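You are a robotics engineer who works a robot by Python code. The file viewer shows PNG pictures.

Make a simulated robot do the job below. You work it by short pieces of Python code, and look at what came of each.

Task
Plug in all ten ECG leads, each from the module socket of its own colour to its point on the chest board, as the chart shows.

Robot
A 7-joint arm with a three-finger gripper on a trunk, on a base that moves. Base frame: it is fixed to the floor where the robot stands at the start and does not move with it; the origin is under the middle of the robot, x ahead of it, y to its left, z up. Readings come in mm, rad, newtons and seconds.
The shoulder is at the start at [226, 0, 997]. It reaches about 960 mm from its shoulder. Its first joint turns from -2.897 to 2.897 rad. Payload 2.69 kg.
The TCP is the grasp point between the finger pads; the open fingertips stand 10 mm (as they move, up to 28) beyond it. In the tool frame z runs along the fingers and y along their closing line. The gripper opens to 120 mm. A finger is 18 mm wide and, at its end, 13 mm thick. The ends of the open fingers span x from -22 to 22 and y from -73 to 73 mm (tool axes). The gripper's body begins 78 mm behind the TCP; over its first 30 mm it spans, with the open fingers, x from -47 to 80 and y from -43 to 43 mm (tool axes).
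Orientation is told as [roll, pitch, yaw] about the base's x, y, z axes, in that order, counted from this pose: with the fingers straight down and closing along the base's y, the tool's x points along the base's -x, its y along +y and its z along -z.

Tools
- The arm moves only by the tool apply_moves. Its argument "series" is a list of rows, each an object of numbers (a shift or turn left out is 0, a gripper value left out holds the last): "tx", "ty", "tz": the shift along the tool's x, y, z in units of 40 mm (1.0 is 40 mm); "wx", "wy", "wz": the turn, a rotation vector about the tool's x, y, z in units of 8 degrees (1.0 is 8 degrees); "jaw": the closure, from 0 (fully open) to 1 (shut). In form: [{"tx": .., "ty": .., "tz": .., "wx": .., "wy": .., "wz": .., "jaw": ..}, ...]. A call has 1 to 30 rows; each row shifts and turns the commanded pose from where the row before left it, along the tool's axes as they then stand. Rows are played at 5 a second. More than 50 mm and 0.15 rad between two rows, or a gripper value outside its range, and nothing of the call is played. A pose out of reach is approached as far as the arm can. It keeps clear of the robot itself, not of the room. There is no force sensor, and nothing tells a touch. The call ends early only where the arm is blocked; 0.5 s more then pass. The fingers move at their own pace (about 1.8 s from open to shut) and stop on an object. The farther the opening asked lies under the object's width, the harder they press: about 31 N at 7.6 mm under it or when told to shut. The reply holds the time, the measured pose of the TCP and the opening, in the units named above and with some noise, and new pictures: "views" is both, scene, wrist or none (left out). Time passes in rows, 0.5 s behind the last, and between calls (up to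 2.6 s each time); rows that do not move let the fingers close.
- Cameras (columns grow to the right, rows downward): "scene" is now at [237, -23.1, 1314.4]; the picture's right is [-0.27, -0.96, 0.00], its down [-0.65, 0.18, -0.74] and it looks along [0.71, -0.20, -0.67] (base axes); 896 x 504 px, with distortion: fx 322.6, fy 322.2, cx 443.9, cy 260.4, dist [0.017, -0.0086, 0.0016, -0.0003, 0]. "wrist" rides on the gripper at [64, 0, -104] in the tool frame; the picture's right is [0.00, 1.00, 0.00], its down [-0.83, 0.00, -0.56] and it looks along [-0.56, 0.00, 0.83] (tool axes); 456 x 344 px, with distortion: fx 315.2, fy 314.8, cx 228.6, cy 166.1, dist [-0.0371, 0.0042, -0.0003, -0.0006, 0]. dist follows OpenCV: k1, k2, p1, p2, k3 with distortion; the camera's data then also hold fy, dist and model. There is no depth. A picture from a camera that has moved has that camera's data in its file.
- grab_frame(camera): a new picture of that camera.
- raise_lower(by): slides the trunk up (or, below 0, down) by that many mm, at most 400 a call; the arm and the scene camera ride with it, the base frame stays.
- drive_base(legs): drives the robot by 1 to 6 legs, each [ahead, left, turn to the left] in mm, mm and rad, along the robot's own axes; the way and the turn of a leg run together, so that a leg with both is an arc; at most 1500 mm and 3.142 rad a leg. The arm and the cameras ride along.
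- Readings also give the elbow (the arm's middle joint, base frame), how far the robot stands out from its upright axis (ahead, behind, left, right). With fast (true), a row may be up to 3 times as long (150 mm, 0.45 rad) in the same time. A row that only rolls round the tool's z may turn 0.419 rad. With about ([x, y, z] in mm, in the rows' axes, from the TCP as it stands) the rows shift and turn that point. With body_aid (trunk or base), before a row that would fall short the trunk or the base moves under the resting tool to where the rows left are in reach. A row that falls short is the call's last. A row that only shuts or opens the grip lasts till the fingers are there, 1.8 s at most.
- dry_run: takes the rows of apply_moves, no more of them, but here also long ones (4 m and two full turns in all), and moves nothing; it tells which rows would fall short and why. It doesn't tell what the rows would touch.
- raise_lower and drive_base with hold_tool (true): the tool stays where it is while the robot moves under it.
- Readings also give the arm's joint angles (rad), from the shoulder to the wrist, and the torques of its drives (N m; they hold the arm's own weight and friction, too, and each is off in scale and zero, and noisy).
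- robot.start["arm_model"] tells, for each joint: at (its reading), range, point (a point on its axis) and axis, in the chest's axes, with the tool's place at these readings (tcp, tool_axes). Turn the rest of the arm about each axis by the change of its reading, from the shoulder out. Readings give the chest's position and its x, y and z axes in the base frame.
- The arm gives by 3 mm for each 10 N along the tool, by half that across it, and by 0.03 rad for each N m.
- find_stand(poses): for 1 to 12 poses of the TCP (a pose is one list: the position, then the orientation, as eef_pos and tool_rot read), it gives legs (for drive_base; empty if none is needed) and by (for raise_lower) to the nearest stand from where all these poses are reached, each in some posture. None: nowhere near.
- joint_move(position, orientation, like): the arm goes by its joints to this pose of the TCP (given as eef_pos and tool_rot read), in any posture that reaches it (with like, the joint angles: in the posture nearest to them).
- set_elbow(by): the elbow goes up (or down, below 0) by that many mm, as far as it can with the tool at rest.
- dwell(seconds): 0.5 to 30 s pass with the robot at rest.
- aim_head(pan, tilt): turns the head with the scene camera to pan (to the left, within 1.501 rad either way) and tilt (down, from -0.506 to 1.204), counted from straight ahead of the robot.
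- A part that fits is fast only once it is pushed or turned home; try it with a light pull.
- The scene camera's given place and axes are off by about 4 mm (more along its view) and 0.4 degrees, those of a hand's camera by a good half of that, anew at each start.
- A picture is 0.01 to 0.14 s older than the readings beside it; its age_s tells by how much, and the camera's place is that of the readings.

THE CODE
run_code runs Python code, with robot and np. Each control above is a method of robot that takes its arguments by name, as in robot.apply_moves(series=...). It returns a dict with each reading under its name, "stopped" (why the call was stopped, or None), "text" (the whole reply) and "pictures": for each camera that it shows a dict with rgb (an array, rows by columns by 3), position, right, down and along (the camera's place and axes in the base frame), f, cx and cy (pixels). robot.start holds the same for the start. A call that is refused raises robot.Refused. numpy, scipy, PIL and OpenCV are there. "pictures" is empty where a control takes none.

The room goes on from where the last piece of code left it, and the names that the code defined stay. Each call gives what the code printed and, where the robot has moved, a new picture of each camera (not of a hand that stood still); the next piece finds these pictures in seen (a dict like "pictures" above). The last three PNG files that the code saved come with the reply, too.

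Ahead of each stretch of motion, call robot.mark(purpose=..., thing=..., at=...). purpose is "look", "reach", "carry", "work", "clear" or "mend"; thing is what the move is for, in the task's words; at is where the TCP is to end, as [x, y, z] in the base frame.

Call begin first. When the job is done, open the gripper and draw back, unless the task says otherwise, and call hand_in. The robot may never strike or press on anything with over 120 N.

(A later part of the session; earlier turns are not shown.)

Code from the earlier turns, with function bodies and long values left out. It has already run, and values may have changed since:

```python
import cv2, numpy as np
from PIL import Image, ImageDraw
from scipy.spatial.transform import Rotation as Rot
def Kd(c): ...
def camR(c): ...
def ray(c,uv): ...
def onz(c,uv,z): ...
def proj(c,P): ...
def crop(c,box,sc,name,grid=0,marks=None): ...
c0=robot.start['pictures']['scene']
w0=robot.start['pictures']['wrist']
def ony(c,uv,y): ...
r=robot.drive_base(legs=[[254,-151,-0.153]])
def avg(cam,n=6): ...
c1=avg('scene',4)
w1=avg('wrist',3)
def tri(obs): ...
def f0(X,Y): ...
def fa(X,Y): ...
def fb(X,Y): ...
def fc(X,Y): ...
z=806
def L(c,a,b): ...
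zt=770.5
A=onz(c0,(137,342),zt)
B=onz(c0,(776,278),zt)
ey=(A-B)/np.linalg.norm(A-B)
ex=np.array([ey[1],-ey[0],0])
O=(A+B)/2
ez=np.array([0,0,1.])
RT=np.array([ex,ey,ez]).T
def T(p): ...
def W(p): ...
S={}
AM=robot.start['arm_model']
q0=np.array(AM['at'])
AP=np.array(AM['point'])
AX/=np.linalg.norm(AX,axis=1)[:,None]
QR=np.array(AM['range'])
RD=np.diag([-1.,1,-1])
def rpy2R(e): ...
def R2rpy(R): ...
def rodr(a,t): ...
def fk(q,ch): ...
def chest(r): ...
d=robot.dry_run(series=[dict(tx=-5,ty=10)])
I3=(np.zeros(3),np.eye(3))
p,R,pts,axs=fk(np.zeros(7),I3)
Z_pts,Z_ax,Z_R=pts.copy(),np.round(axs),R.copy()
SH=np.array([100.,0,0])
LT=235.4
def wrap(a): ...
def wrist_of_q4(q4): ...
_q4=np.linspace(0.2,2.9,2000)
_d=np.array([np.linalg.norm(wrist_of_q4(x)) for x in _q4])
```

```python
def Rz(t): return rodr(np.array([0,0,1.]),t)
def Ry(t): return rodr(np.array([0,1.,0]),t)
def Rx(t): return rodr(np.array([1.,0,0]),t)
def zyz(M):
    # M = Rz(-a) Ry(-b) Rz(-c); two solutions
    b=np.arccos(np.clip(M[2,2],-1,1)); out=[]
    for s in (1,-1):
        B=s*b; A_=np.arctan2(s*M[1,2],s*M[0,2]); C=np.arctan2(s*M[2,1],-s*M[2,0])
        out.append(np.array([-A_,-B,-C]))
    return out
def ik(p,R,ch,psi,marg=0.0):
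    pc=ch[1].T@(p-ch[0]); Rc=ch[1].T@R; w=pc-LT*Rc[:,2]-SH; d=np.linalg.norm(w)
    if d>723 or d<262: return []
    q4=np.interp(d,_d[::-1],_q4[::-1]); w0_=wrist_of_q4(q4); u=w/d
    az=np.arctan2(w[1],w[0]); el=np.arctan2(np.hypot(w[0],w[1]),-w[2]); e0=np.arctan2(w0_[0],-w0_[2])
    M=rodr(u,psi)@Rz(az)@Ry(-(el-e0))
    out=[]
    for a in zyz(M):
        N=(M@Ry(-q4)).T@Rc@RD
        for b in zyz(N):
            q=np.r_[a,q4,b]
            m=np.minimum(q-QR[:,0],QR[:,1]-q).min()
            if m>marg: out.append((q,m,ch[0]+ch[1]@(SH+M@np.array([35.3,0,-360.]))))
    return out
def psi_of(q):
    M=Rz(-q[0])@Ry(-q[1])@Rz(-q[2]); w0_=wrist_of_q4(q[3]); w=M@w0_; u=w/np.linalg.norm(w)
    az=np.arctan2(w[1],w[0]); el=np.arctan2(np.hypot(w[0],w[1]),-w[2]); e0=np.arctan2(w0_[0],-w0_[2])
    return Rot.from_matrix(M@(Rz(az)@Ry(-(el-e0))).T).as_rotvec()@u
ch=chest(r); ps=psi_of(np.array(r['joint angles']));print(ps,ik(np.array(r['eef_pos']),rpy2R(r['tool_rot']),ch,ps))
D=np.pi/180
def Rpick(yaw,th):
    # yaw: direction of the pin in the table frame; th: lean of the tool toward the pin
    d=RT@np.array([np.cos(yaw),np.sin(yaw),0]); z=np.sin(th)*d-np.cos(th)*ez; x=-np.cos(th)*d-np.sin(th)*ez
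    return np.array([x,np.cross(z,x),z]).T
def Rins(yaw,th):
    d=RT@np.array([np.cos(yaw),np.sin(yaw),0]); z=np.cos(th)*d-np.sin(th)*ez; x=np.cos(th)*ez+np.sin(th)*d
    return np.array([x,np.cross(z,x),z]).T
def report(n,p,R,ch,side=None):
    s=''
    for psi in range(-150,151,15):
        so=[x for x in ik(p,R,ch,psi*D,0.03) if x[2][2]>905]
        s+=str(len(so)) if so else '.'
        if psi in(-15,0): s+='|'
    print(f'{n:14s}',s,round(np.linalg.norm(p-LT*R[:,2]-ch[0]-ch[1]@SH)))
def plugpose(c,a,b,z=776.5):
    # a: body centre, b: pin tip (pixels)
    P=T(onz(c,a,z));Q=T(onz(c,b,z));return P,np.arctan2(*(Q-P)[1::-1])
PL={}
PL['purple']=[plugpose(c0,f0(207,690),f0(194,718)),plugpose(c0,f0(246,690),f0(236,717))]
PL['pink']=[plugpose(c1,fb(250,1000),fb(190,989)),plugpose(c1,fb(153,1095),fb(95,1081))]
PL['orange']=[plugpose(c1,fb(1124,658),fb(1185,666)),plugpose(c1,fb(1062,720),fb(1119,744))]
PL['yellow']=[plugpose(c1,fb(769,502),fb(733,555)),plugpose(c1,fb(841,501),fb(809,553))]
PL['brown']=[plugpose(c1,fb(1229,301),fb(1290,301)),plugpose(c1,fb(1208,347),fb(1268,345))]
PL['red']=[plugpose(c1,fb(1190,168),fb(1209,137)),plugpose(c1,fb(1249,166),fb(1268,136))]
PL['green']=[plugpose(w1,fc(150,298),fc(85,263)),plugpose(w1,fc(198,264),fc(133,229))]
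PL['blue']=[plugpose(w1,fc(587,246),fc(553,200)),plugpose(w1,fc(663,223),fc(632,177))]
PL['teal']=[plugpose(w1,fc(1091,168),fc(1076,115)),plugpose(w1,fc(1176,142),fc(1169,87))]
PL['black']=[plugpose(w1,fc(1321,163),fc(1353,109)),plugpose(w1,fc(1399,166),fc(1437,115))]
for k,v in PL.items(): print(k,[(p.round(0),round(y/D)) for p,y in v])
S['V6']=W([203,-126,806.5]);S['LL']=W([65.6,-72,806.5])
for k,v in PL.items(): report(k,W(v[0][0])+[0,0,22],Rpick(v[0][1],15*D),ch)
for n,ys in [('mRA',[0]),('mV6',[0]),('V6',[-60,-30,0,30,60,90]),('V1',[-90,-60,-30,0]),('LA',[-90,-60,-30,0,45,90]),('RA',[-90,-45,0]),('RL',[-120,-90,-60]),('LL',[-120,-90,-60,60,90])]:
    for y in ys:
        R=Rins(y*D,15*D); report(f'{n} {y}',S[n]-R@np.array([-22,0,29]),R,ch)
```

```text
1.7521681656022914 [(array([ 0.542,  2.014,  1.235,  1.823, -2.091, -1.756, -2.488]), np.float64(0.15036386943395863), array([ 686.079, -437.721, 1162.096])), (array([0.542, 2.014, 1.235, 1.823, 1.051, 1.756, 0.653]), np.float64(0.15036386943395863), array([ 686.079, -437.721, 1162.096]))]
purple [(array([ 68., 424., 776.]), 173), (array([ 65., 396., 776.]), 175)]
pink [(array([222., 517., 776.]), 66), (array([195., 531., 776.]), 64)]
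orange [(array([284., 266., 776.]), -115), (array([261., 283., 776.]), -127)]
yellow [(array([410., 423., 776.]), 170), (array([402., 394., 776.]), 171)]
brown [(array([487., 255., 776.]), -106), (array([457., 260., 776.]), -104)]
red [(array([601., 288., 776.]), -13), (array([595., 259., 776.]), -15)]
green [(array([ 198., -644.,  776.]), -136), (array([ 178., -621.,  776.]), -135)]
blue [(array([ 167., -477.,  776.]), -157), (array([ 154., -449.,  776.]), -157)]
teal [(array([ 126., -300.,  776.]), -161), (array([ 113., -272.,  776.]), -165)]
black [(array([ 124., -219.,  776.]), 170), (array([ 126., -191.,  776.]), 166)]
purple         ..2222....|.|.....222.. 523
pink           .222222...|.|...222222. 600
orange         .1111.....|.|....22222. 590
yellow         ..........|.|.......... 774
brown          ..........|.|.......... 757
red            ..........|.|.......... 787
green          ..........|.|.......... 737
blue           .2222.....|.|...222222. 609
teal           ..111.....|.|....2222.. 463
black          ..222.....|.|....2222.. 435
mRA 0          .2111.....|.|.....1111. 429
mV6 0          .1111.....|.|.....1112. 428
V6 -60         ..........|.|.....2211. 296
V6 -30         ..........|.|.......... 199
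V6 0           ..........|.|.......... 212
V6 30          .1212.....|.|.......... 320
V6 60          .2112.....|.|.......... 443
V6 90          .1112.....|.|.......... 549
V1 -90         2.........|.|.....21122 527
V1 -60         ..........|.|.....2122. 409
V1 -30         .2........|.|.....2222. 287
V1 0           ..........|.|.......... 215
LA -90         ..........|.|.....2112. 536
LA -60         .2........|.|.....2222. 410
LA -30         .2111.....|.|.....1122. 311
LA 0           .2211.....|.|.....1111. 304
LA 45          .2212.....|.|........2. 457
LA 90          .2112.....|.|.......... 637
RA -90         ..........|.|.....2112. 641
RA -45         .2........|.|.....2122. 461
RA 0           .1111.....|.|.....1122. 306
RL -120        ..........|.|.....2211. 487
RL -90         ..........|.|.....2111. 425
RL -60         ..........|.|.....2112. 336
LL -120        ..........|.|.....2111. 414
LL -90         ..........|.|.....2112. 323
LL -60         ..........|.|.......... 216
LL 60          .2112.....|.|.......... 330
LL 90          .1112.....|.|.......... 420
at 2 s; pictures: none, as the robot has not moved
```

```python
from scipy.spatial.transform import Slerp
class St: pass
G=St(); G.r=r; G.p=np.array(r['eef_pos'],float); G.R=rpy2R(r['tool_rot']); G.jaw=0.0; G.log=[]
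def meas(r): return np.array(r['eef_pos'],float),rpy2R(r['tool_rot'])
def rv(R): return Rot.from_matrix(R).as_rotvec()
def rvR(v): return Rot.from_rotvec(v).as_matrix()
def dense(wps,smooth=0.0):
    # wps: list of (p,R); returns finely sampled poses, corners rounded
    P=[];Q=[]
    for (p0,R0),(p1,R1) in zip(wps[:-1],wps[1:]):
        v=rv(R0.T@R1); n=max(2,int(np.ceil(max(np.linalg.norm(p1-p0)/2,np.linalg.norm(v)/0.006))))
        for t in np.arange(n)/n: P.append(p0+(p1-p0)*t);Q.append(Rot.from_matrix(R0@rvR(v*t)).as_quat())
    P.append(wps[-1][0]);Q.append(Rot.from_matrix(wps[-1][1]).as_quat());P=np.array(P);Q=np.array(Q)
    for i in range(1,len(Q)):
        if Q[i]@Q[i-1]<0: Q[i]*=-1
    k=int(smooth/2)
    if k>0 and len(P)>3:
        k=min(k,len(P)-2); X=np.c_[P,Q]; Xp=np.r_[2*X[0]-X[k:0:-1],X,2*X[-1]-X[-2:-k-2:-1]]
        w=np.hanning(2*k+3)[1:-1];w/=w.sum(); X=np.array([np.convolve(Xp[:,j],w,'valid') for j in range(7)]).T;P=X[:,:3];Q=X[:,3:]
    return P,Rot.from_quat(Q)
def sample(wps,smooth=50,vp=46,vr=0.14,ease=True):
    P,Q=dense(wps,smooth)
    ds=np.maximum(np.linalg.norm(np.diff(P,axis=0),axis=1)/vp,(Q[:-1].inv()*Q[1:]).magnitude()/vr)+1e-9
    s=np.r_[0,np.cumsum(ds)];tot=s[-1]
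    n=max(1,int(np.ceil(tot)))
    w=np.ones(n)
    if ease and tot>1.5:
        n=int(np.ceil(tot+1.1));w=np.ones(n);w[0]=.5;w[-1]=.4
    ts=np.minimum(np.cumsum(w)/w.sum()*tot,tot)
    sl=Slerp(s,Q)
    return [(np.array([np.interp(t,s,P[:,j]) for j in range(3)]),sl(t).as_matrix()) for t in ts]
def torows(poses,p,R,jaw=None):
    rows=[]
    for i,(p1,R1) in enumerate(poses):
        t=R.T@(p1-p)/40; w=rv(R.T@R1)/(8*D)
        row=dict(tx=t[0],ty=t[1],tz=t[2],wx=w[0],wy=w[1],wz=w[2]); row={k:float(v) for k,v in row.items()}
        if jaw is not None:
            j=jaw(i,len(poses)) if callable(jaw) else jaw
            if j is not None: row['jaw']=float(j)
        rows.append(row);p,R=p1,R1
    return rows
def simq(poses,q=None,ch=None,verbose=True):
    q=np.array(G.r['joint angles'] if q is None else q); ch=ch or chest(G.r); ps=psi_of(q); out=[]
    for i,(p,R) in enumerate(poses):
        best=None
        for dp in np.linspace(-.3,.3,21):
            for qq,m,el in ik(p,R,ch,ps+dp,0.0):
                c=np.sum((qq-q)**2)+0.0005/(m+.02)
                if best is None or c<best[0]: best=(c,qq,ps+dp,el,m)
        if best is None or np.abs(best[1]-q).max()>1.2:
            if verbose: print('fail at',i,'of',len(poses),q)
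            return None
        q,ps=best[1],best[2];out.append(best)
    if verbose: print('ok',len(poses),'q',q,'psi',round(ps/D),'min margin',round(min(o[4] for o in out),2),'min elbow z',round(min(o[3][2] for o in out)))
    return q
def dry(poses):
    rows=torows(poses,G.p,G.R)
    if len(rows)>30:
        k=int(np.ceil(len(poses)/30)); rows=torows(poses[::-1][::k][::-1],G.p,G.R)
    return robot.dry_run(series=rows)['text']
def play(poses,jaw=None,views='none',hold=0,quiet=False):
    poses=list(poses)+[poses[-1]]*hold
    rows=torows(poses,G.p,G.R,jaw); nc=int(np.ceil(len(rows)/30)); k=int(np.ceil(len(rows)/nc))
    for i in range(0,len(rows),k):
        last=i+k>=len(rows)
        r=robot.apply_moves(series=rows[i:i+k],views=views if last else 'none'); G.r=r
        G.p,G.R=poses[min(i+k,len(rows))-1]
        if r['stopped']:
            print('STOPPED',r['text']); G.p,G.R=meas(r); break
    pm,Rm=meas(r); G.log.append((G.p,G.R,r))
    if not quiet: print('t',r['clock'],'T',T(pm).round(1),'err',((pm-G.p)@RT).round(2),(rv(Rm@G.R.T)@RT/D).round(2),'w',r['grip_width'],'q',r['joint angles'],'tau',r['joint torques'],'elbow',T(r['elbow']).round())
    return r
def mark(purpose,thing,p): robot.mark(purpose=purpose,thing=thing,at=[float(round(x,1)) for x in p])
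TH=15*D
def pickpose(P,yaw,th=TH,up=0,zs=770.5,ext=0.8):
    # P: plug body centre (table frame). the low finger corner (22,0,28) rests at the surface
    R=Rpick(yaw,th); d=RT@np.array([np.cos(yaw),np.sin(yaw),0])
    corner=W([P[0],P[1],zs])+d*(14-44*np.cos(th)-ext)
    return corner-R@np.array([22,0,28.])+[0,0,up],R
pp,Rp=pickpose(*PL['purple'][1],up=90)
for sgn in (1,-1):
    y0=np.pi*0-0.005; y1=PL['purple'][1][1]; y1=y1 if sgn>0 else y1-2*np.pi
    wps=[(G.p,G.R),(W([200,-200,980]),Rpick(y1*.3,5*D)),(W([190,150,930]),Rpick(y1*.7,10*D)),(pp,Rp)]
    ps_=sample(wps,100);print(sgn,dry(ps_));q=simq(ps_)
    if q is not None:
        Ri=Rins(0,TH);pi_=S['mV6']-Ri@np.array([-22,0,29])
        simq(sample([(pp,Rp),(pi_+[0,0,60],Ri)]),q)
print(robot.grab_frame(camera='wrist')['text'])
```

```text
1 every row is in reach
ok 27 q [-1.775  1.952  1.581  1.721 -1.909 -1.765 -2.994] psi 107 min margin 0.0 min elbow z 1073
fail at 1 of 16 [-1.777  2.077  1.657  1.769 -2.024 -1.607 -2.996]
-1 would fall short: row 26, 27 (row 26: joint 6, 7 at its end (1 is at the shoulder); short by 19.0 mm and 0.07 rad; another posture of the arm reaches the last pose; with body_aid the robot looks for a place from which the rows are in reach)
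fail at 25 of 27 [-1.706  1.736  1.366  1.778 -1.828 -1.973  2.904]
taken
at 2 s; pictures: scene, wrist
```

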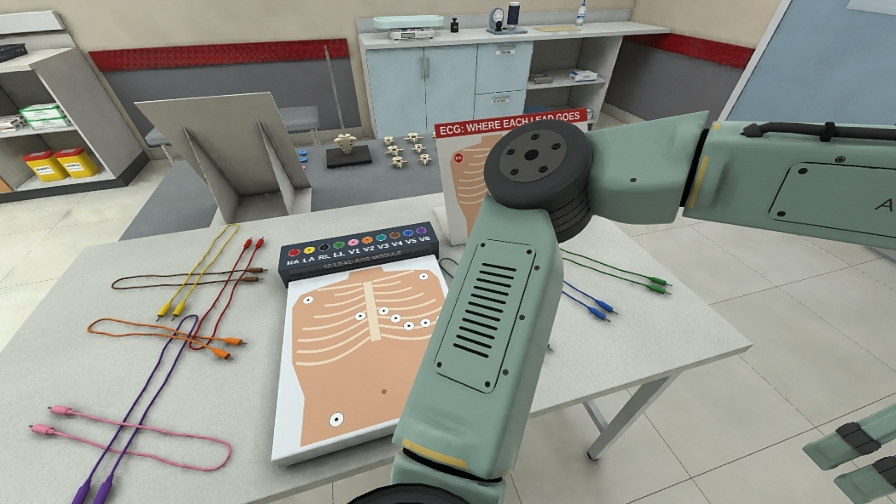

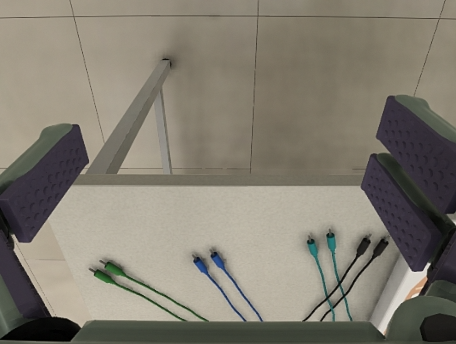

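```python
def stand(x,y,h=0,z=997.4):
    R=RT@Rz(h); return (W([x,y,z])-100*R[:,0],R)   # x,y: shoulder in the table frame
def best(p,R,ch,side=1,br=1,zmin=920):
    c=[(min(m,.5)-.15*abs(abs(psi)-105)*D,psi,q,m,el) for psi in range(side*60,side*150,side*5) for q,m,el in ik(p,R,ch,psi*D,0) if q[5]*br>0 and el[2]>zmin]
    return max(c,key=lambda x:x[0]) if c else None
def show(n,p,R,ch,side=1):
    o=''
    for br in (1,-1):
        b=best(p,R,ch,side,br); o+=(f' psi {b[1]} {b[2].round(2)} m {b[3]:.2f} ez {b[4][2]:.0f} |' if b else ' -- |')
    print(f'{n:10s}',o)
def inspose(s,yaw,th=TH,up=0):
    R=Rins(yaw,th); return s+[0,0,up]-R@np.array([-22,0,28.])+[0,0,.8]-R[:,2]*0,R
for k,v in PL.items():
    c_=ch if k in('purple','pink','orange','blue','teal','black') else stand(-80,100 if k!='green' else -150)
    show(k,*pickpose(*v[0]),c_)
for n,y in [('mRA',0),('mV6',0),('V6',-60),('V1',-50),('LA',-50),('RA',-60),('RL',-90),('LL',-100)]: show(n,*inspose(S[n],y*D),ch)
```

```text
purple      psi 105 [-1.74  1.81  1.7   1.69  1.4   1.67  0.2 ] m 0.33 ez 1078 | psi 120 [-1.7   2.    1.89  1.69 -1.91 -1.49 -2.89] m 0.11 ez 1137 |
pink        psi 95 [-1.61  1.67  1.6   1.45  1.69  1.41  2.13] m 0.49 ez 1033 | psi 95 [-1.61  1.67  1.6   1.45 -1.45 -1.41 -1.01] m 0.49 ez 1033 |
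orange      psi 100 [-1.27  1.72  1.67  1.36  1.15  1.59 -1.22] m 0.41 ez 1049 | psi 100 [-1.27  1.72  1.67  1.36 -1.99 -1.59  1.92] m 0.41 ez 1049 |
yellow      psi 110 [-1.05  1.8   1.84  1.13  1.28  1.69  0.14] m 0.32 ez 1070 | psi 140 [-0.9   2.04  2.34  1.13 -2.3  -1.45 -2.87] m 0.12 ez 1139 |
brown       psi 100 [-0.97  1.71  1.68  1.21  1.14  1.53 -1.5 ] m 0.45 ez 1045 | psi 100 [-0.97  1.71  1.68  1.21 -2.01 -1.53  1.64] m 0.45 ez 1045 |
red         psi 145 [-0.69  2.08  2.42  1.16  0.61  0.9  -2.92] m 0.08 ez 1151 | psi 95 [-0.9   1.66  1.62  1.16 -1.66 -1.3  -0.03] m 0.50 ez 1029 |
green       psi 95 [ 0.12  1.68  1.59  1.6   1.3   1.34 -2.47] m 0.49 ez 1034 | psi 95 [ 0.12  1.68  1.59  1.6  -1.84 -1.34  0.67] m 0.49 ez 1034 |
blue        psi 95 [ 0.16  1.67  1.61  1.31  1.22  1.48 -1.86] m 0.50 ez 1031 | psi 95 [ 0.16  1.67  1.61  1.31 -1.92 -1.48  1.28] m 0.50 ez 1031 |
teal        psi 95 [-0.34  1.68  1.56  1.91  1.21  1.46 -1.89] m 0.48 ez 1038 | psi 95 [-0.34  1.68  1.56  1.91 -1.93 -1.46  1.25] m 0.48 ez 1038 |
black       psi 100 [-0.46  1.76  1.6   2.    1.16  1.52 -1.34] m 0.41 ez 1063 | psi 100 [-0.46  1.76  1.6   2.   -1.98 -1.52  1.8 ] m 0.41 ez 1063 |
mRA         psi 140 [-1.1   2.16  2.28  2.06 -2.84  0.75 -2.56] m 0.00 ez 1179 | psi 100 [-1.38  1.63  1.81  2.06 -0.05 -0.67  1.51] m 0.50 ez 1009 |
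mV6         psi 135 [-0.43  2.1   2.2   2.07  2.82  1.23 -2.29] m 0.05 ez 1162 | psi 100 [-0.66  1.63  1.81  2.07 -0.15 -1.36  1.38] m 0.50 ez 1009 |
V6          psi 105 [-1.51  1.69  1.99  2.49 -0.92  0.09  2.77] m 0.07 ez 1027 | psi 105 [-1.51  1.69  1.99  2.49  2.22 -0.09 -0.38] m 0.07 ez 1027 |
V1          psi 105 [-1.75  1.68  1.93  2.27 -0.06  0.33  1.89] m 0.29 ez 1025 | psi 90 [-1.82  1.46  1.82  2.27 -2.49 -0.4  -1.9 ] m 0.29 ez 947 |
LA          psi 105 [-1.28  1.68  1.93  2.26 -2.35  0.14 -2.25] m 0.31 ez 1024 | psi 105 [-1.28  1.68  1.93  2.26  0.79 -0.14  0.9 ] m 0.31 ez 1024 |
RA          psi 105 [-1.55  1.64  1.89  1.71  0.05  0.85  1.78] m 0.53 ez 1010 | psi 130 [-1.39  1.93  2.21  1.71  2.64 -0.93 -0.95] m 0.22 ez 1104 |
RL          psi 105 [-1.92  1.67  1.91  2.09  0.28  1.33  1.87] m 0.48 ez 1021 | psi 85 [-1.99  1.38  1.74  2.09 -2.63 -1.44 -1.56] m 0.23 ez 922 |
LL          psi 105 [-1.63  1.68  1.94  2.31  0.27  1.01  1.82] m 0.26 ez 1025 | psi 85 [-1.73  1.38  1.8   2.31 -2.57 -1.14 -1.65] m 0.26 ez 921 |
at 2 s; pictures: none, as the robot has not moved
```

```python
print('chart',T(tri([(c0,f0(906,65)),(c1,(435.5,124))])[0]),T(tri([(c0,f0(1296,48)),(c1,(586.5,108.5))])[0]),T(onz(c1,fa(955,230),770.5)))
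pp,Rp=pickpose(*PL['purple'][1],up=110)
b=best(pp,Rp,ch);print(b)
def jline(qa,qb,ch,n=10):
    for t in np.linspace(0,1,n+1):
        p,R,pts,_=fk(qa+(qb-qa)*t,ch);print(round(t,2),T(p+28*R[:,2]).round(),(R[:,2]@RT).round(2),(R[:,0]@RT).round(2),'wrist',T(pts[5]).round())
jline(np.array(G.r['joint angles']),b[2],ch)
```

```text
chart [ 614.359 -227.945 1028.202] [ 564.08  -614.89  1044.507] [ 450.984 -221.333  770.5  ]
(np.float64(0.18576969837408885), 105, array([-1.775,  1.946,  1.528,  1.701,  1.232,  1.821,  0.149]), np.float64(0.18576969837408885), array([ 480.611,  129.131, 1130.676]))
0.0 [-189. -430.  981.] [-0.  0. -1.] [-1.    0.01  0.  ] wrist [-189. -431. 1245.]
0.1 [ -72. -544. 1000.] [ 0.04 -0.44 -0.9 ] [-1.    0.   -0.04] wrist [ -82. -427. 1235.]
0.2 [  83. -597. 1064.] [ 0.23 -0.76 -0.61] [-0.94 -0.01 -0.33] wrist [  23. -397. 1226.]
0.3 [ 220. -574. 1146.] [ 0.38 -0.89 -0.26] [-0.68 -0.08 -0.73] wrist [ 119. -341. 1216.]
0.4 [ 306. -503. 1209.] [ 0.4  -0.92  0.01] [-0.17 -0.09 -0.98] wrist [ 200. -261. 1206.]
0.5 [ 344. -411. 1220.] [ 0.32 -0.94  0.09] [ 0.41  0.05 -0.91] wrist [ 259. -163. 1195.]
0.6 [ 357. -306. 1171.] [ 0.24 -0.97 -0.05] [ 0.81  0.23 -0.54] wrist [ 293.  -51. 1185.]
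0.7 [ 358. -169. 1077.] [ 0.23 -0.9  -0.37] [ 0.96  0.28 -0.09] wrist [ 299.   68. 1174.]
0.8 [329.  12. 973.] [ 0.21 -0.66 -0.72] [0.98 0.13 0.16] wrist [ 274.  186. 1163.]
0.9 [238. 218. 901.] [ 0.06 -0.3  -0.95] [ 1.   -0.05  0.08] wrist [ 221.  296. 1152.]
1.0 [ 73. 396. 886.] [-0.26  0.02 -0.97] [ 0.96 -0.08 -0.26] wrist [ 141.  390. 1141.]
at 2 s; pictures: none, as the robot has not moved
```

```python
def jmove(p,R,like):
    r=robot.joint_move(position=[float(x) for x in p],orientation=[float(x) for x in R2rpy(R)],like=[float(x) for x in like])
    G.r=r; pm,Rm=meas(r)
    print('t',r['clock'],'T',T(pm).round(1),'err',((pm-p)@RT).round(2),(rv(Rm@R.T)@RT/D).round(2),'w',r['grip_width'],'q',r['joint angles'],'stopped',r['stopped'])
    G.p,G.R=(p,R) if not r['stopped'] else (pm,Rm)
    return r
mark('reach','purple lead (V6), first plug',pp)
try:
    r=jmove(pp,Rp,b[2]);print(r['text'])
except robot.Refused as e: print('refused',e)
```

```text
t 8.8 T [ 80.4 396.3 914. ] err [0.38 1.11 0.76] [-0.23 -0.08 -0.17] w 119.9 q [-1.777, 1.95, 1.529, 1.7, 1.227, 1.82, 0.155] stopped None
clock: 8.8
eef_pos: [783.4, 145.5, 914.0]
tool_rot: [0.004, -0.26, 2.906]
grip_width: 119.9
joint angles: [-1.777, 1.95, 1.529, 1.7, 1.227, 1.82, 0.155]
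joint torques: [0.37, 24.05, -11.52, -2.09, 0.15, 0.3, -0.11]
elbow: [480.5, 126.8, 1133.6]
trunk travel left (down, up): [-574.0, 39.0]
robot x, y, heading: [239.7, -174.1, -0.156]
stands out: [603.0, 306.0, 478.0, 306.0]
chest position: [364.2, -190.6, 995.3]
chest axes: [[0.988, -0.1542, 0.0001], [0.1542, 0.988, 0.0], [-0.0001, 0.0, 1.0]]
head pan, tilt: [-0.278, 0.74]
at 9 s; pictures: scene, wrist
```

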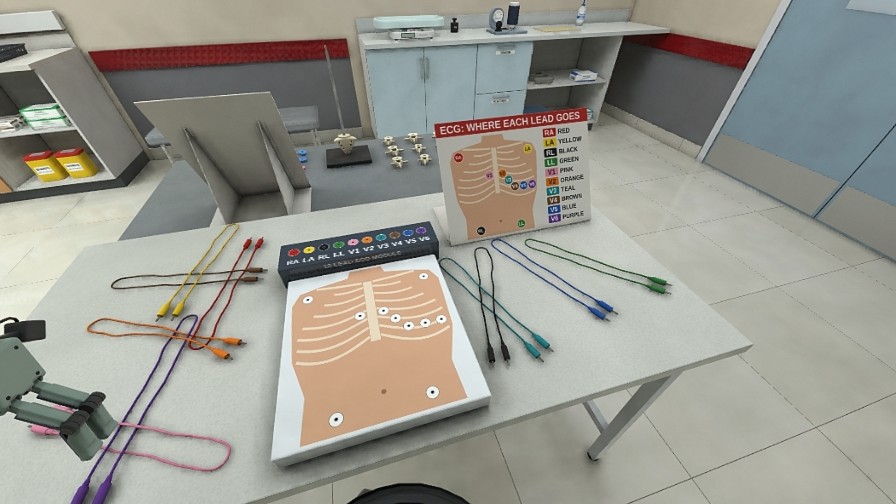

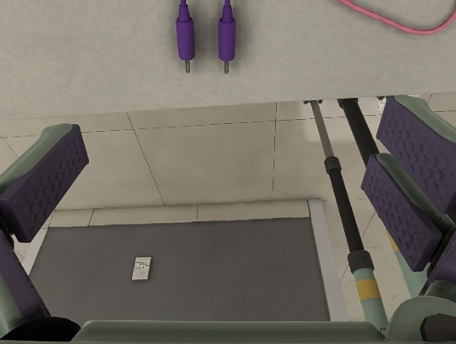

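```python
c2=avg('scene',6); w2=avg('wrist',6)
crop(c2,(425,100,605,255),7,'a.png',grid=20)
crop(w2,(160,0,260,90),12,'b.png',grid=10)
crop(c2,(0,300,140,504),6,'c.png',grid=20)
print(w2['position'],w2['right'],w2['down'],w2['along'])
fs=[robot.grab_frame(camera='wrist')['pictures']['wrist'] for _ in range(4)]
print([f['position'] for f in fs],[f['along'] for f in fs])
```

```text
[868.5 125.3 997.6] [-0.228 -0.974  0.002] [-0.642  0.152  0.751] [-0.732  0.17  -0.66 ]
[array([868.5, 125.3, 997.6]), array([868.5, 125.3, 997.6]), array([868.5, 125.3, 997.6]), array([868.5, 125.3, 997.6])] [array([-0.732,  0.17 , -0.66 ]), array([-0.732,  0.17 , -0.66 ]), array([-0.732,  0.17 , -0.66 ]), array([-0.732,  0.17 , -0.66 ])]
at 9 s; pictures: a.png, b.png, c.png
```

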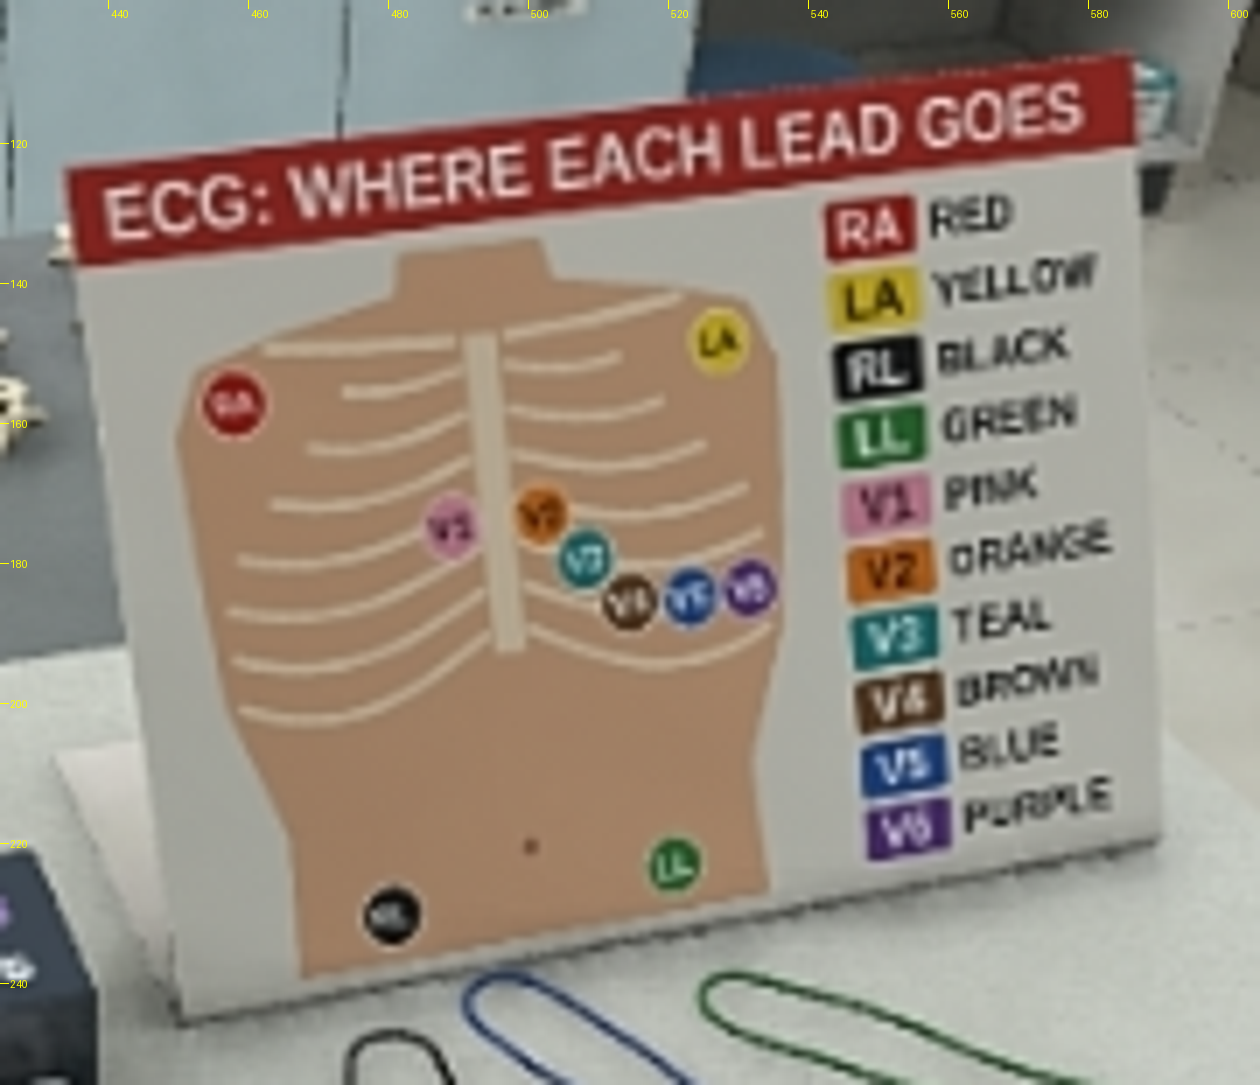

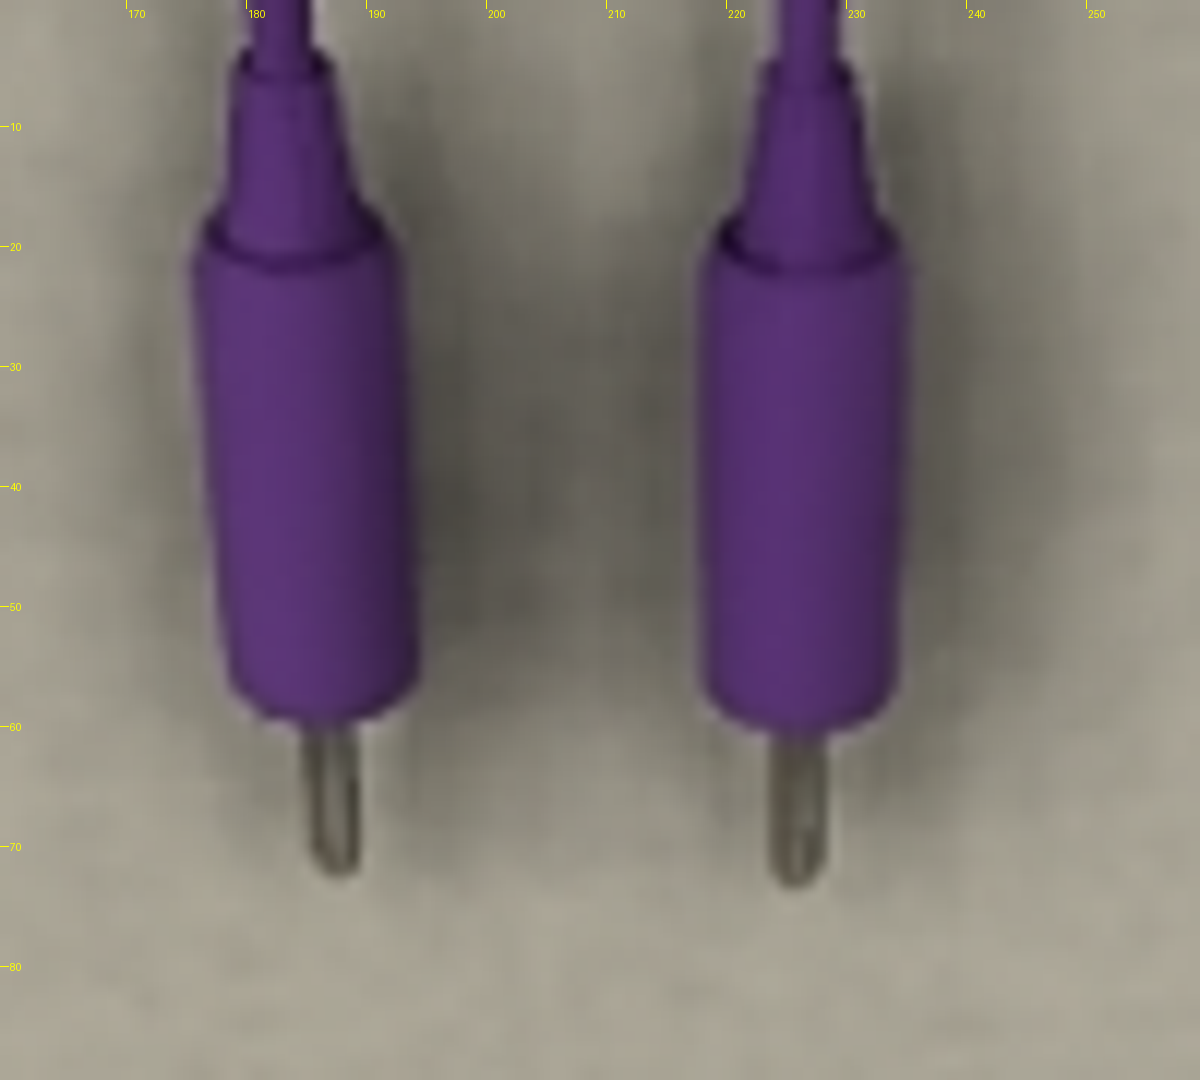

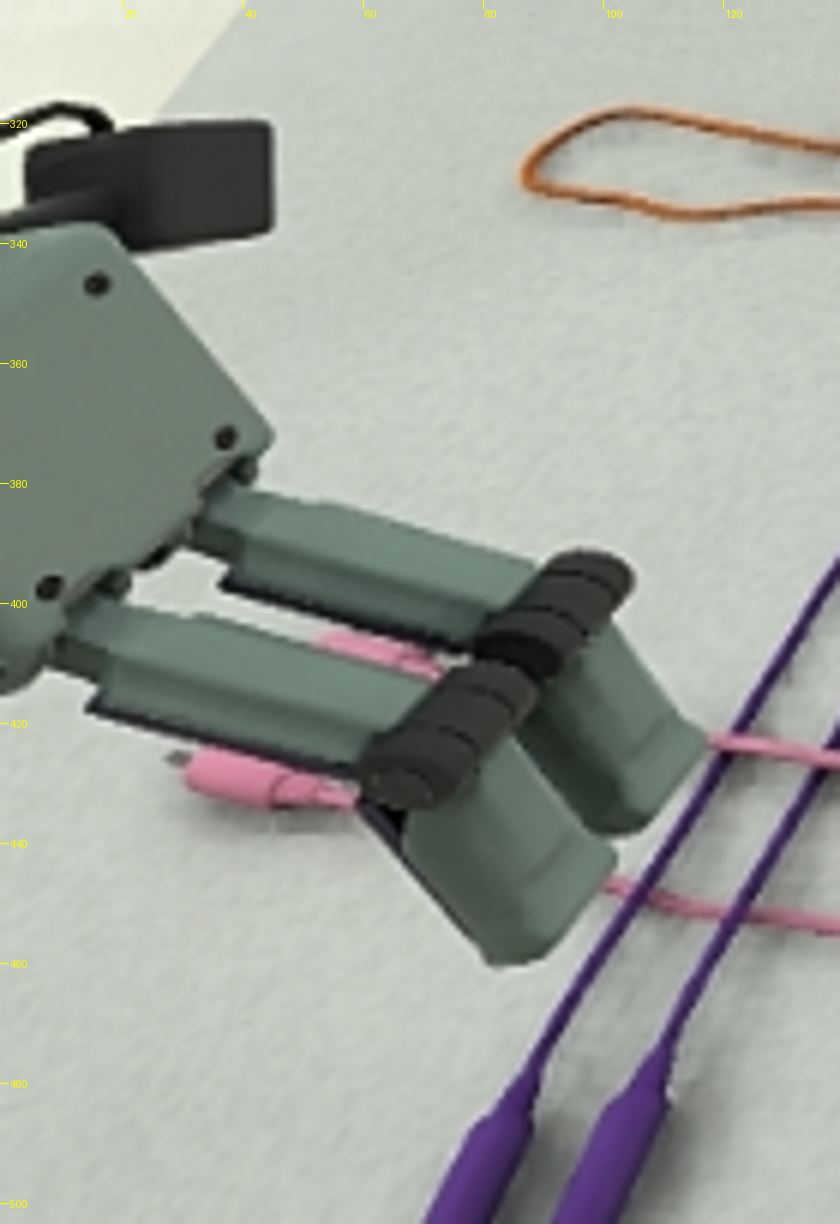

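```python
from scipy.ndimage import map_coordinates, gaussian_filter
from scipy.optimize import least_squares
PM=dict(L=28.,r=6.,pin=14.,rp=2.,rel=11.,r1=4.,r2=2.8)
def outline(c,sh,d,pm=None):
    # silhouette samples of a plug with shoulder centre sh and pin direction d: list of (part, point, outward point)
    pm=pm or PM; o=np.array(c['position'],float); v=o-sh; a=v-(v@d)*d; dist=np.linalg.norm(a); a/=dist; n=np.cross(d,a); out=[]
    def side(part,s,r):
        k=r/dist
        for sg in (1,-1):
            m=k*a+sg*np.sqrt(1-k*k)*n; out.append((part,sh+s*d+r*m,sh+s*d+(r+.5)*m))
    for s in np.linspace(-pm['L']+2.5,-2,12): side('body',s,pm['r'])
    for t in np.linspace(.35,.85,4): side('rel',-pm['L']-t*pm['rel'],pm['r1']+(pm['r2']-pm['r1'])*t)
    for s in np.linspace(6,pm['pin']-2.5,4): side('pin',s,pm['rp'])
    sg=1 if v@d<0 else -1
    for t in np.r_[np.linspace(-62,-28,4),np.linspace(28,62,4)]*D:
        m=sg*np.cos(t)*a+np.sin(t)*n; out.append(('sh',sh+pm['r']*m,sh+(pm['r']+.5)*m))
    vv=v/np.linalg.norm(v); e=d-(d@vv)*vv; e/=np.linalg.norm(e); cc=sh+(pm['pin']-pm['rp'])*d
    for t in np.linspace(-45,45,5)*D:
        m=np.cos(t)*e+np.sin(t)*n; out.append(('tip',cc+pm['rp']*m,cc+(pm['rp']+.5)*m))
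    return out
def edges(c,uv,nn,rng):
    im=c['rgb'].astype(float); ts=np.arange(-rng-1,rng+1.01,.25)
    pts=uv[:,None,:]+ts[None,:,None]*nn[:,None,:]
    pr=np.stack([map_coordinates(im[...,k],[pts[...,1],pts[...,0]],order=1,mode='nearest') for k in range(3)],-1)
    g=np.linalg.norm(pr[:,8:]-pr[:,:-8],axis=-1); tt=ts[4:-4]; off=[];st=[]
    for gi in g:
        k=np.argmax(gi*np.exp(-(tt/(1.6*rng))**2)); w=np.clip(gi-.6*gi[k],0,None)*(np.abs(tt-tt[k])<=1.5); off.append((w@tt)/(w.sum()+1e-9)); st.append(gi[k])
    return np.array(off),np.array(st)
def fitmodel(cs,fun,x0,parts=None,rngs=(4,2.5,1.5),prior=None,keep=None):
    x=np.array(x0,float)
    for rng in rngs:
        data=[]
        for ci,c in enumerate(cs):
            ol=fun(x,c,ci); uv=proj(c,[o[1] for o in ol]); nn=proj(c,[o[2] for o in ol])-uv; nn/=np.linalg.norm(nn,axis=1)[:,None]
            off,st=edges(c,uv,nn,rng); h,w=c['rgb'].shape[:2]
            ok=(st>12)&(uv[:,0]>2)&(uv[:,1]>2)&(uv[:,0]<w-3)&(uv[:,1]<h-3)
            if parts: ok&=np.array([o[0] in parts for o in ol])
            if keep: ok&=np.array([keep(o,u) for o,u in zip(ol,uv)])
            data.append((uv+off[:,None]*nn,nn,ok))
        def res(x):
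            o=[(((proj(c,[o[1] for o in fun(x,c,ci)])-e)*nn).sum(1))[ok] for ci,(c,(e,nn,ok)) in enumerate(zip(cs,data))]
            return np.concatenate(o+([prior(x)] if prior else []))
        s=least_squares(res,x,loss='soft_l1',f_scale=.3,x_scale='jac',diff_step=None);x=s.x
    return x,float(np.median(np.abs(s.fun))),data
def draw(c,pts,box,sc,name,pts2=None):
    im=crop(c,box,sc,None,grid=10 if sc>=6 else 20); d=ImageDraw.Draw(im)
    for P_,col in ((pts,(0,255,255)),(pts2,(255,0,0))):
        if P_ is None: continue
        for u,v in P_:
            X=(u+.5-box[0])*sc;Y=(v+.5-box[1])*sc;d.ellipse([X-1.5,Y-1.5,X+1.5,Y+1.5],fill=col)
    if name: im.save(name)
    return im
def dirT(yaw,pitch=0): return RT@np.array([np.cos(yaw)*np.cos(pitch),np.sin(yaw)*np.cos(pitch),np.sin(pitch)])
def fw(X,Y): return (160+X/12-.5,Y/12-.5)
for n,p in dict(rear=(807,240),sh=(800,690),tip=(797,885),relend=(807,70)).items(): print(n,T(onz(w2,fw(*p),776.5)))
res=[]
for p in [(800,690),(322,680)]:
    s0=T(onz(w2,fw(*p),776.5))
    def fun(x,c,ci): return outline(c,W([x[0],x[1],776.5]),dirT(x[2]),dict(PM,r=x[3],pin=x[4],rp=x[5],r1=x[6],r2=x[7]))
    x,e,dat=fitmodel([w2],fun,[s0[0],s0[1],175*D,6,14,2,4,2.8]);print(x,x[2]/D,e);res+=list(proj(w2,[o[1] for o in fun(x,w2,0)]))
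draw(w2,res,(160,0,260,90),10,'a.png')
```

```text
rear [ 71.518 397.622 776.5  ]
sh [ 42.923 400.468 776.5  ]
tip [ 28.796 401.872 776.5  ]
relend [ 81.109 396.816 776.5  ]
[ 43.845 400.4     3.042   6.253  15.104   1.855   4.397   2.438] 174.31618741692148 0.08755821580464963
[ 46.921 430.386   3.028   6.279  14.877   1.86    4.198   2.615] 173.49316885756124 0.07742044840232247
at 9 s; pictures: a.png
```

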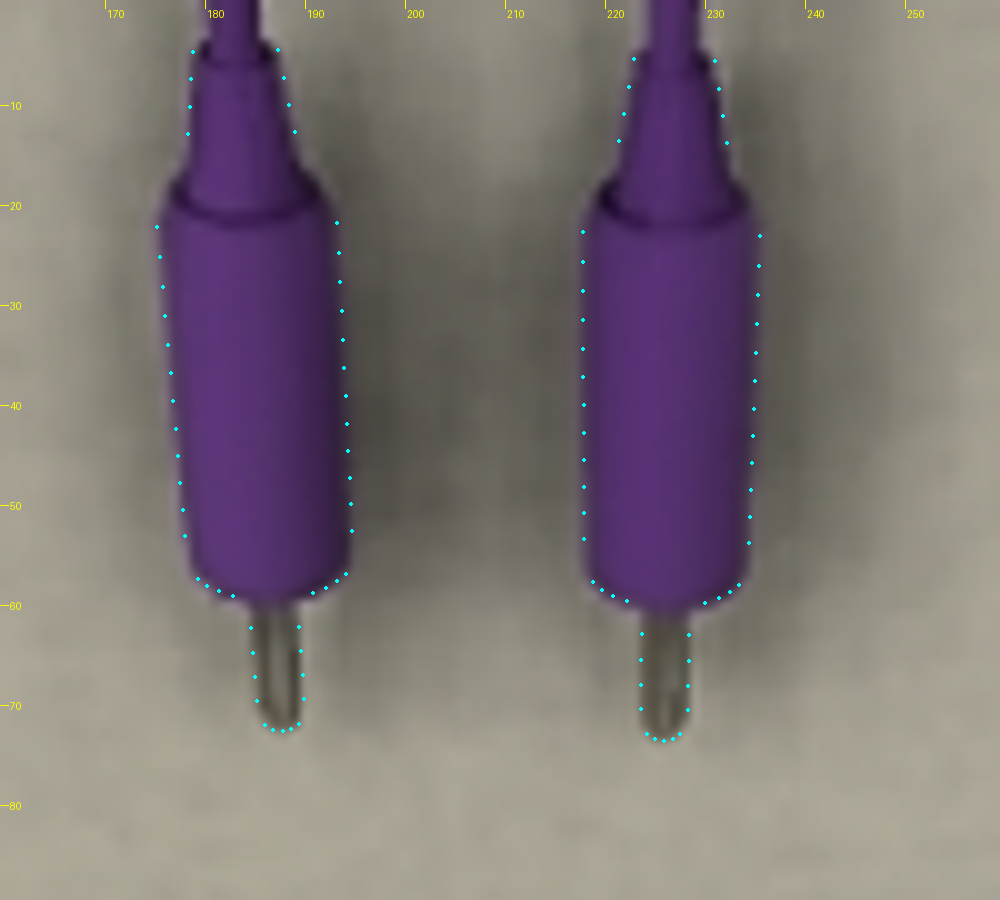

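```python
PM.update(r=6.15,pin=14.6,rp=1.9,rel=10,r1=4.4,r2=2.6)
WV=[(w2,G.r)]
yaw=174.3*D; P=np.array([45.0,400,776.5])-14*np.array([np.cos(yaw),np.sin(yaw),0])
pp,Rp=pickpose(P,yaw,up=30)
r=play(sample([(G.p,G.R),(pp,Rp)],vp=14),jaw=0.83,hold=1)
w3=avg('wrist',6);WV.append((w3,r))
crop(w3,(150,0,310,200),6,'a.png',grid=10)
```

```text
t 10.5 T [ 74.7 395.4 832.3] err [ 0.54 -1.69 -0.94] [-0.04  0.13 -0.04] w 20.1 q [-1.785, 1.854, 1.639, 1.78, 1.339, 1.714, 0.127] tau [0.43, 23.19, -11.6, -2.01, 0.24, 0.23, -0.07] elbow [-225.  348. 1094.]
at 11 s; pictures: scene, wrist, a.png
```

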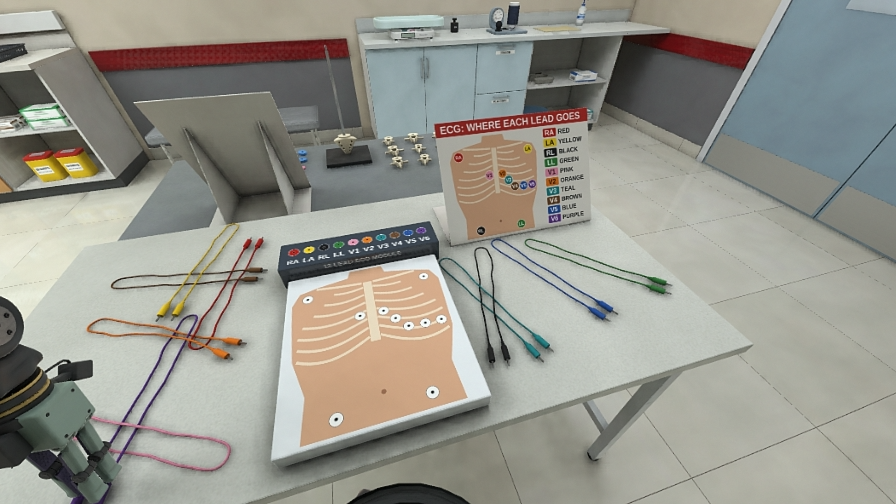

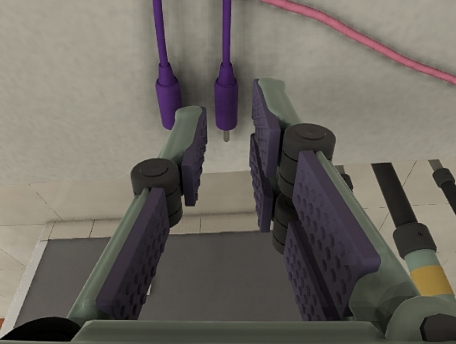

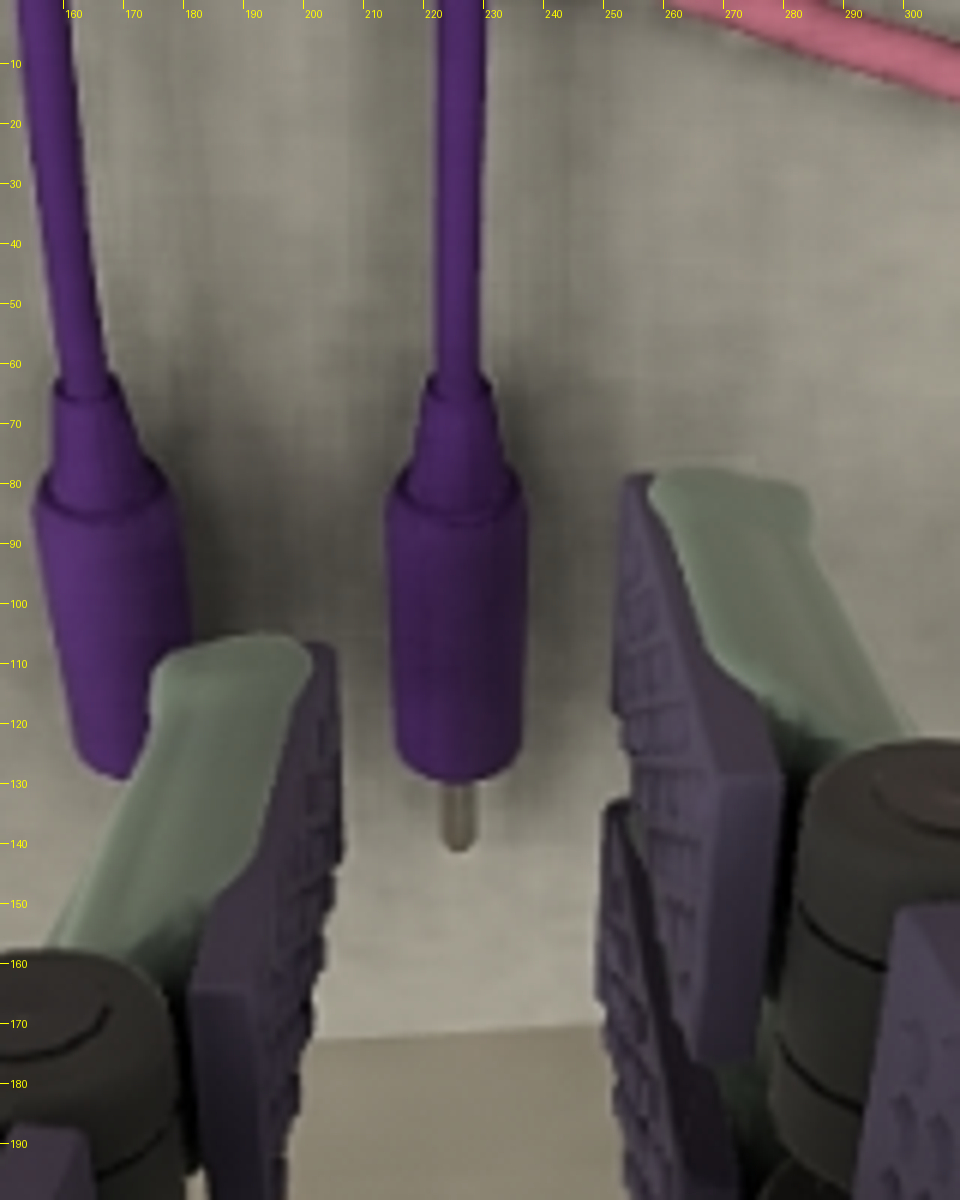

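```python
def toolcam(c,r):
    p,R=meas(r); return R.T@(c['position']-p),R.T@camR(c)
for c,r_ in WV+[(w0,robot.start)]: print(*toolcam(c,r_),sep='\n')
CP0=np.array([64.,0,-104]); CR0=np.array([[0,1.,0],[-.831,0,-.5563],[-.5563,0,.831]]).T; CR0=camR(dict(right=CR0[:,0],down=CR0[:,1],along=CR0[:,2]))
def tcam(c,cal):
    t=dict(c); R=CR0@rvR(cal[3:6]); t.update(position=CP0+cal[:3],right=R[:,0],down=R[:,1],along=R[:,2]); return t
t=tcam(w3,np.zeros(6))
print(proj(t,[[22,10,28],[4,10,28],[-4,10,28],[-22,10,28],[9,-10,28],[-9,-10,28]]))
crop(w3,(190,70,270,180),10,'a.png',grid=10)
def fun(x,c,ci): return outline(c,W(x[:3]),dirT(x[3]))
x,e,dat=fitmodel([w2,w3],fun,[43.8,400.4,776.5,174.3*D],rngs=(5,3,1.5));print(x,x[3]/D,e)
for c in (w2,w3):
    x1,e,dat=fitmodel([c],lambda x,c,ci:outline(c,W([x[0],x[1],776.5]),dirT(x[2])),[43.8,400.4,174.3*D],rngs=(5,3,1.5));print(x1,x1[2]/D,e)
```

```text
[  63.033    0.191 -103.276]
[[ 0.005 -0.831 -0.556]
 [ 1.     0.005  0.002]
 [ 0.001 -0.556  0.831]]
[  62.898   -1.52  -104.018]
[[ 0.003 -0.831 -0.557]
 [ 1.     0.002  0.003]
 [-0.001 -0.557  0.831]]
[  62.103    1.118 -104.199]
[[ 0.006 -0.831 -0.556]
 [ 1.     0.006  0.002]
 [ 0.001 -0.556  0.831]]
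[[252.197  75.226]
 [250.6   114.293]
 [249.949 130.009]
 [248.603 162.173]
 [206.155 103.967]
 [207.633 139.364]]
[ 47.015 400.467 782.713   3.041] 174.21346503048483 0.4331078713044275
[ 43.355 400.451   3.042] 174.31366934382996 0.12600872103526836
[ 40.896 401.359   3.041] 174.25492132701228 0.20676281433085034
at 11 s; pictures: a.png
```

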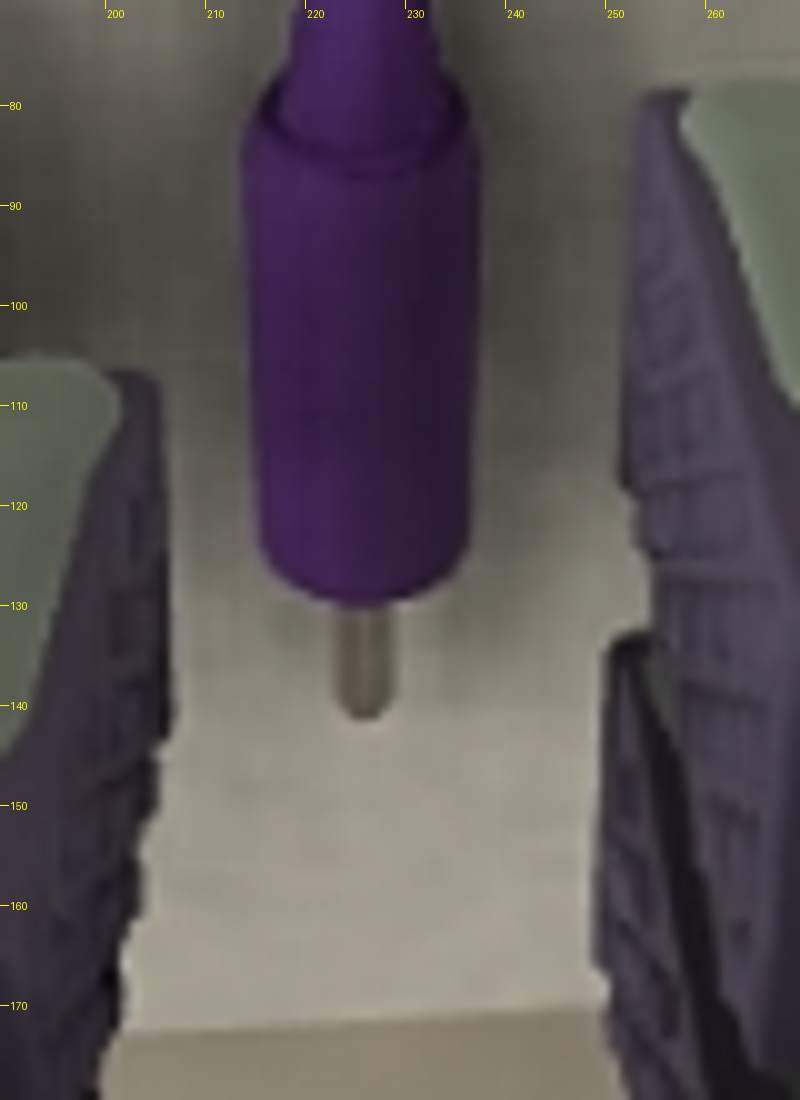

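```python
rs=[]
for i in range(6):
    r=robot.dwell(seconds=0.5); c=robot.grab_frame(camera='wrist')['pictures']['wrist']; rs.append((r,c))
    pm,Rm=meas(r); pf,Rf,_,_=fk(r['joint angles'],chest(r))
    print(r['clock'],G.R.T@(pm-G.p),rv(G.R.T@Rm)/D,'cam',G.R.T@(c['position']-G.p),rv(CR0.T@G.R.T@camR(c))/D,'fk',G.R.T@(pf-G.p),r['joint angles'],r['joint torques'],r['chest position'],r['grip_width'])
```

```text
11.0 [1.341 1.404 0.51 ] [-0.042 -0.126  0.057] cam [  64.282   -0.081 -103.318] [-0.095  0.187 -0.053] fk [1.56  0.502 1.743] [-1.784, 1.852, 1.639, 1.778, 1.339, 1.712, 0.127] [-0.4, 24.12, -11.81, -1.39, 0.08, 0.32, -0.06] [364.3, -190.6, 995.3] 20.1
11.5 [1.341 1.404 0.51 ] [-0.042 -0.126  0.057] cam [  64.257   -0.081 -103.415] [-0.095  0.187 -0.053] fk [1.291 0.19  1.124] [-1.784, 1.854, 1.639, 1.778, 1.339, 1.712, 0.127] [0.02, 24.0, -11.34, -1.46, 0.1, 0.33, -0.01] [364.3, -190.6, 995.3] 20.1
12.0 [1.315 1.404 0.414] [-0.042 -0.126  0.057] cam [  64.257   -0.081 -103.415] [-0.095  0.185 -0.051] fk [1.291 0.19  1.124] [-1.784, 1.854, 1.639, 1.778, 1.339, 1.712, 0.127] [-0.08, 23.77, -11.99, -1.45, 0.1, 0.25, -0.04] [364.3, -190.6, 995.3] 20.1
12.6 [1.221 1.429 0.439] [-0.042 -0.126  0.057] cam [  64.257   -0.081 -103.415] [-0.095  0.187 -0.053] fk [1.291 0.19  1.124] [-1.784, 1.854, 1.639, 1.778, 1.339, 1.712, 0.127] [0.0, 23.6, -12.13, -1.53, 0.12, 0.34, -0.07] [364.3, -190.6, 995.3] 20.1
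13.1 [1.315 1.404 0.414] [-0.042 -0.126  0.057] cam [  64.257   -0.081 -103.415] [-0.095  0.187 -0.053] fk [1.291 0.19  1.124] [-1.784, 1.854, 1.639, 1.778, 1.339, 1.712, 0.127] [-0.41, 24.0, -11.66, -1.57, 0.13, 0.3, -0.06] [364.3, -190.6, 995.3] 20.1
13.6 [1.315 1.404 0.414] [-0.042 -0.126  0.057] cam [  64.257   -0.081 -103.415] [-0.095  0.185 -0.051] fk [1.291 0.19  1.124] [-1.784, 1.854, 1.639, 1.778, 1.339, 1.712, 0.127] [0.29, 23.99, -11.55, -1.4, 0.13, 0.35, -0.09] [364.3, -190.6, 995.3] 20.1
at 14 s; pictures: scene, wrist
```

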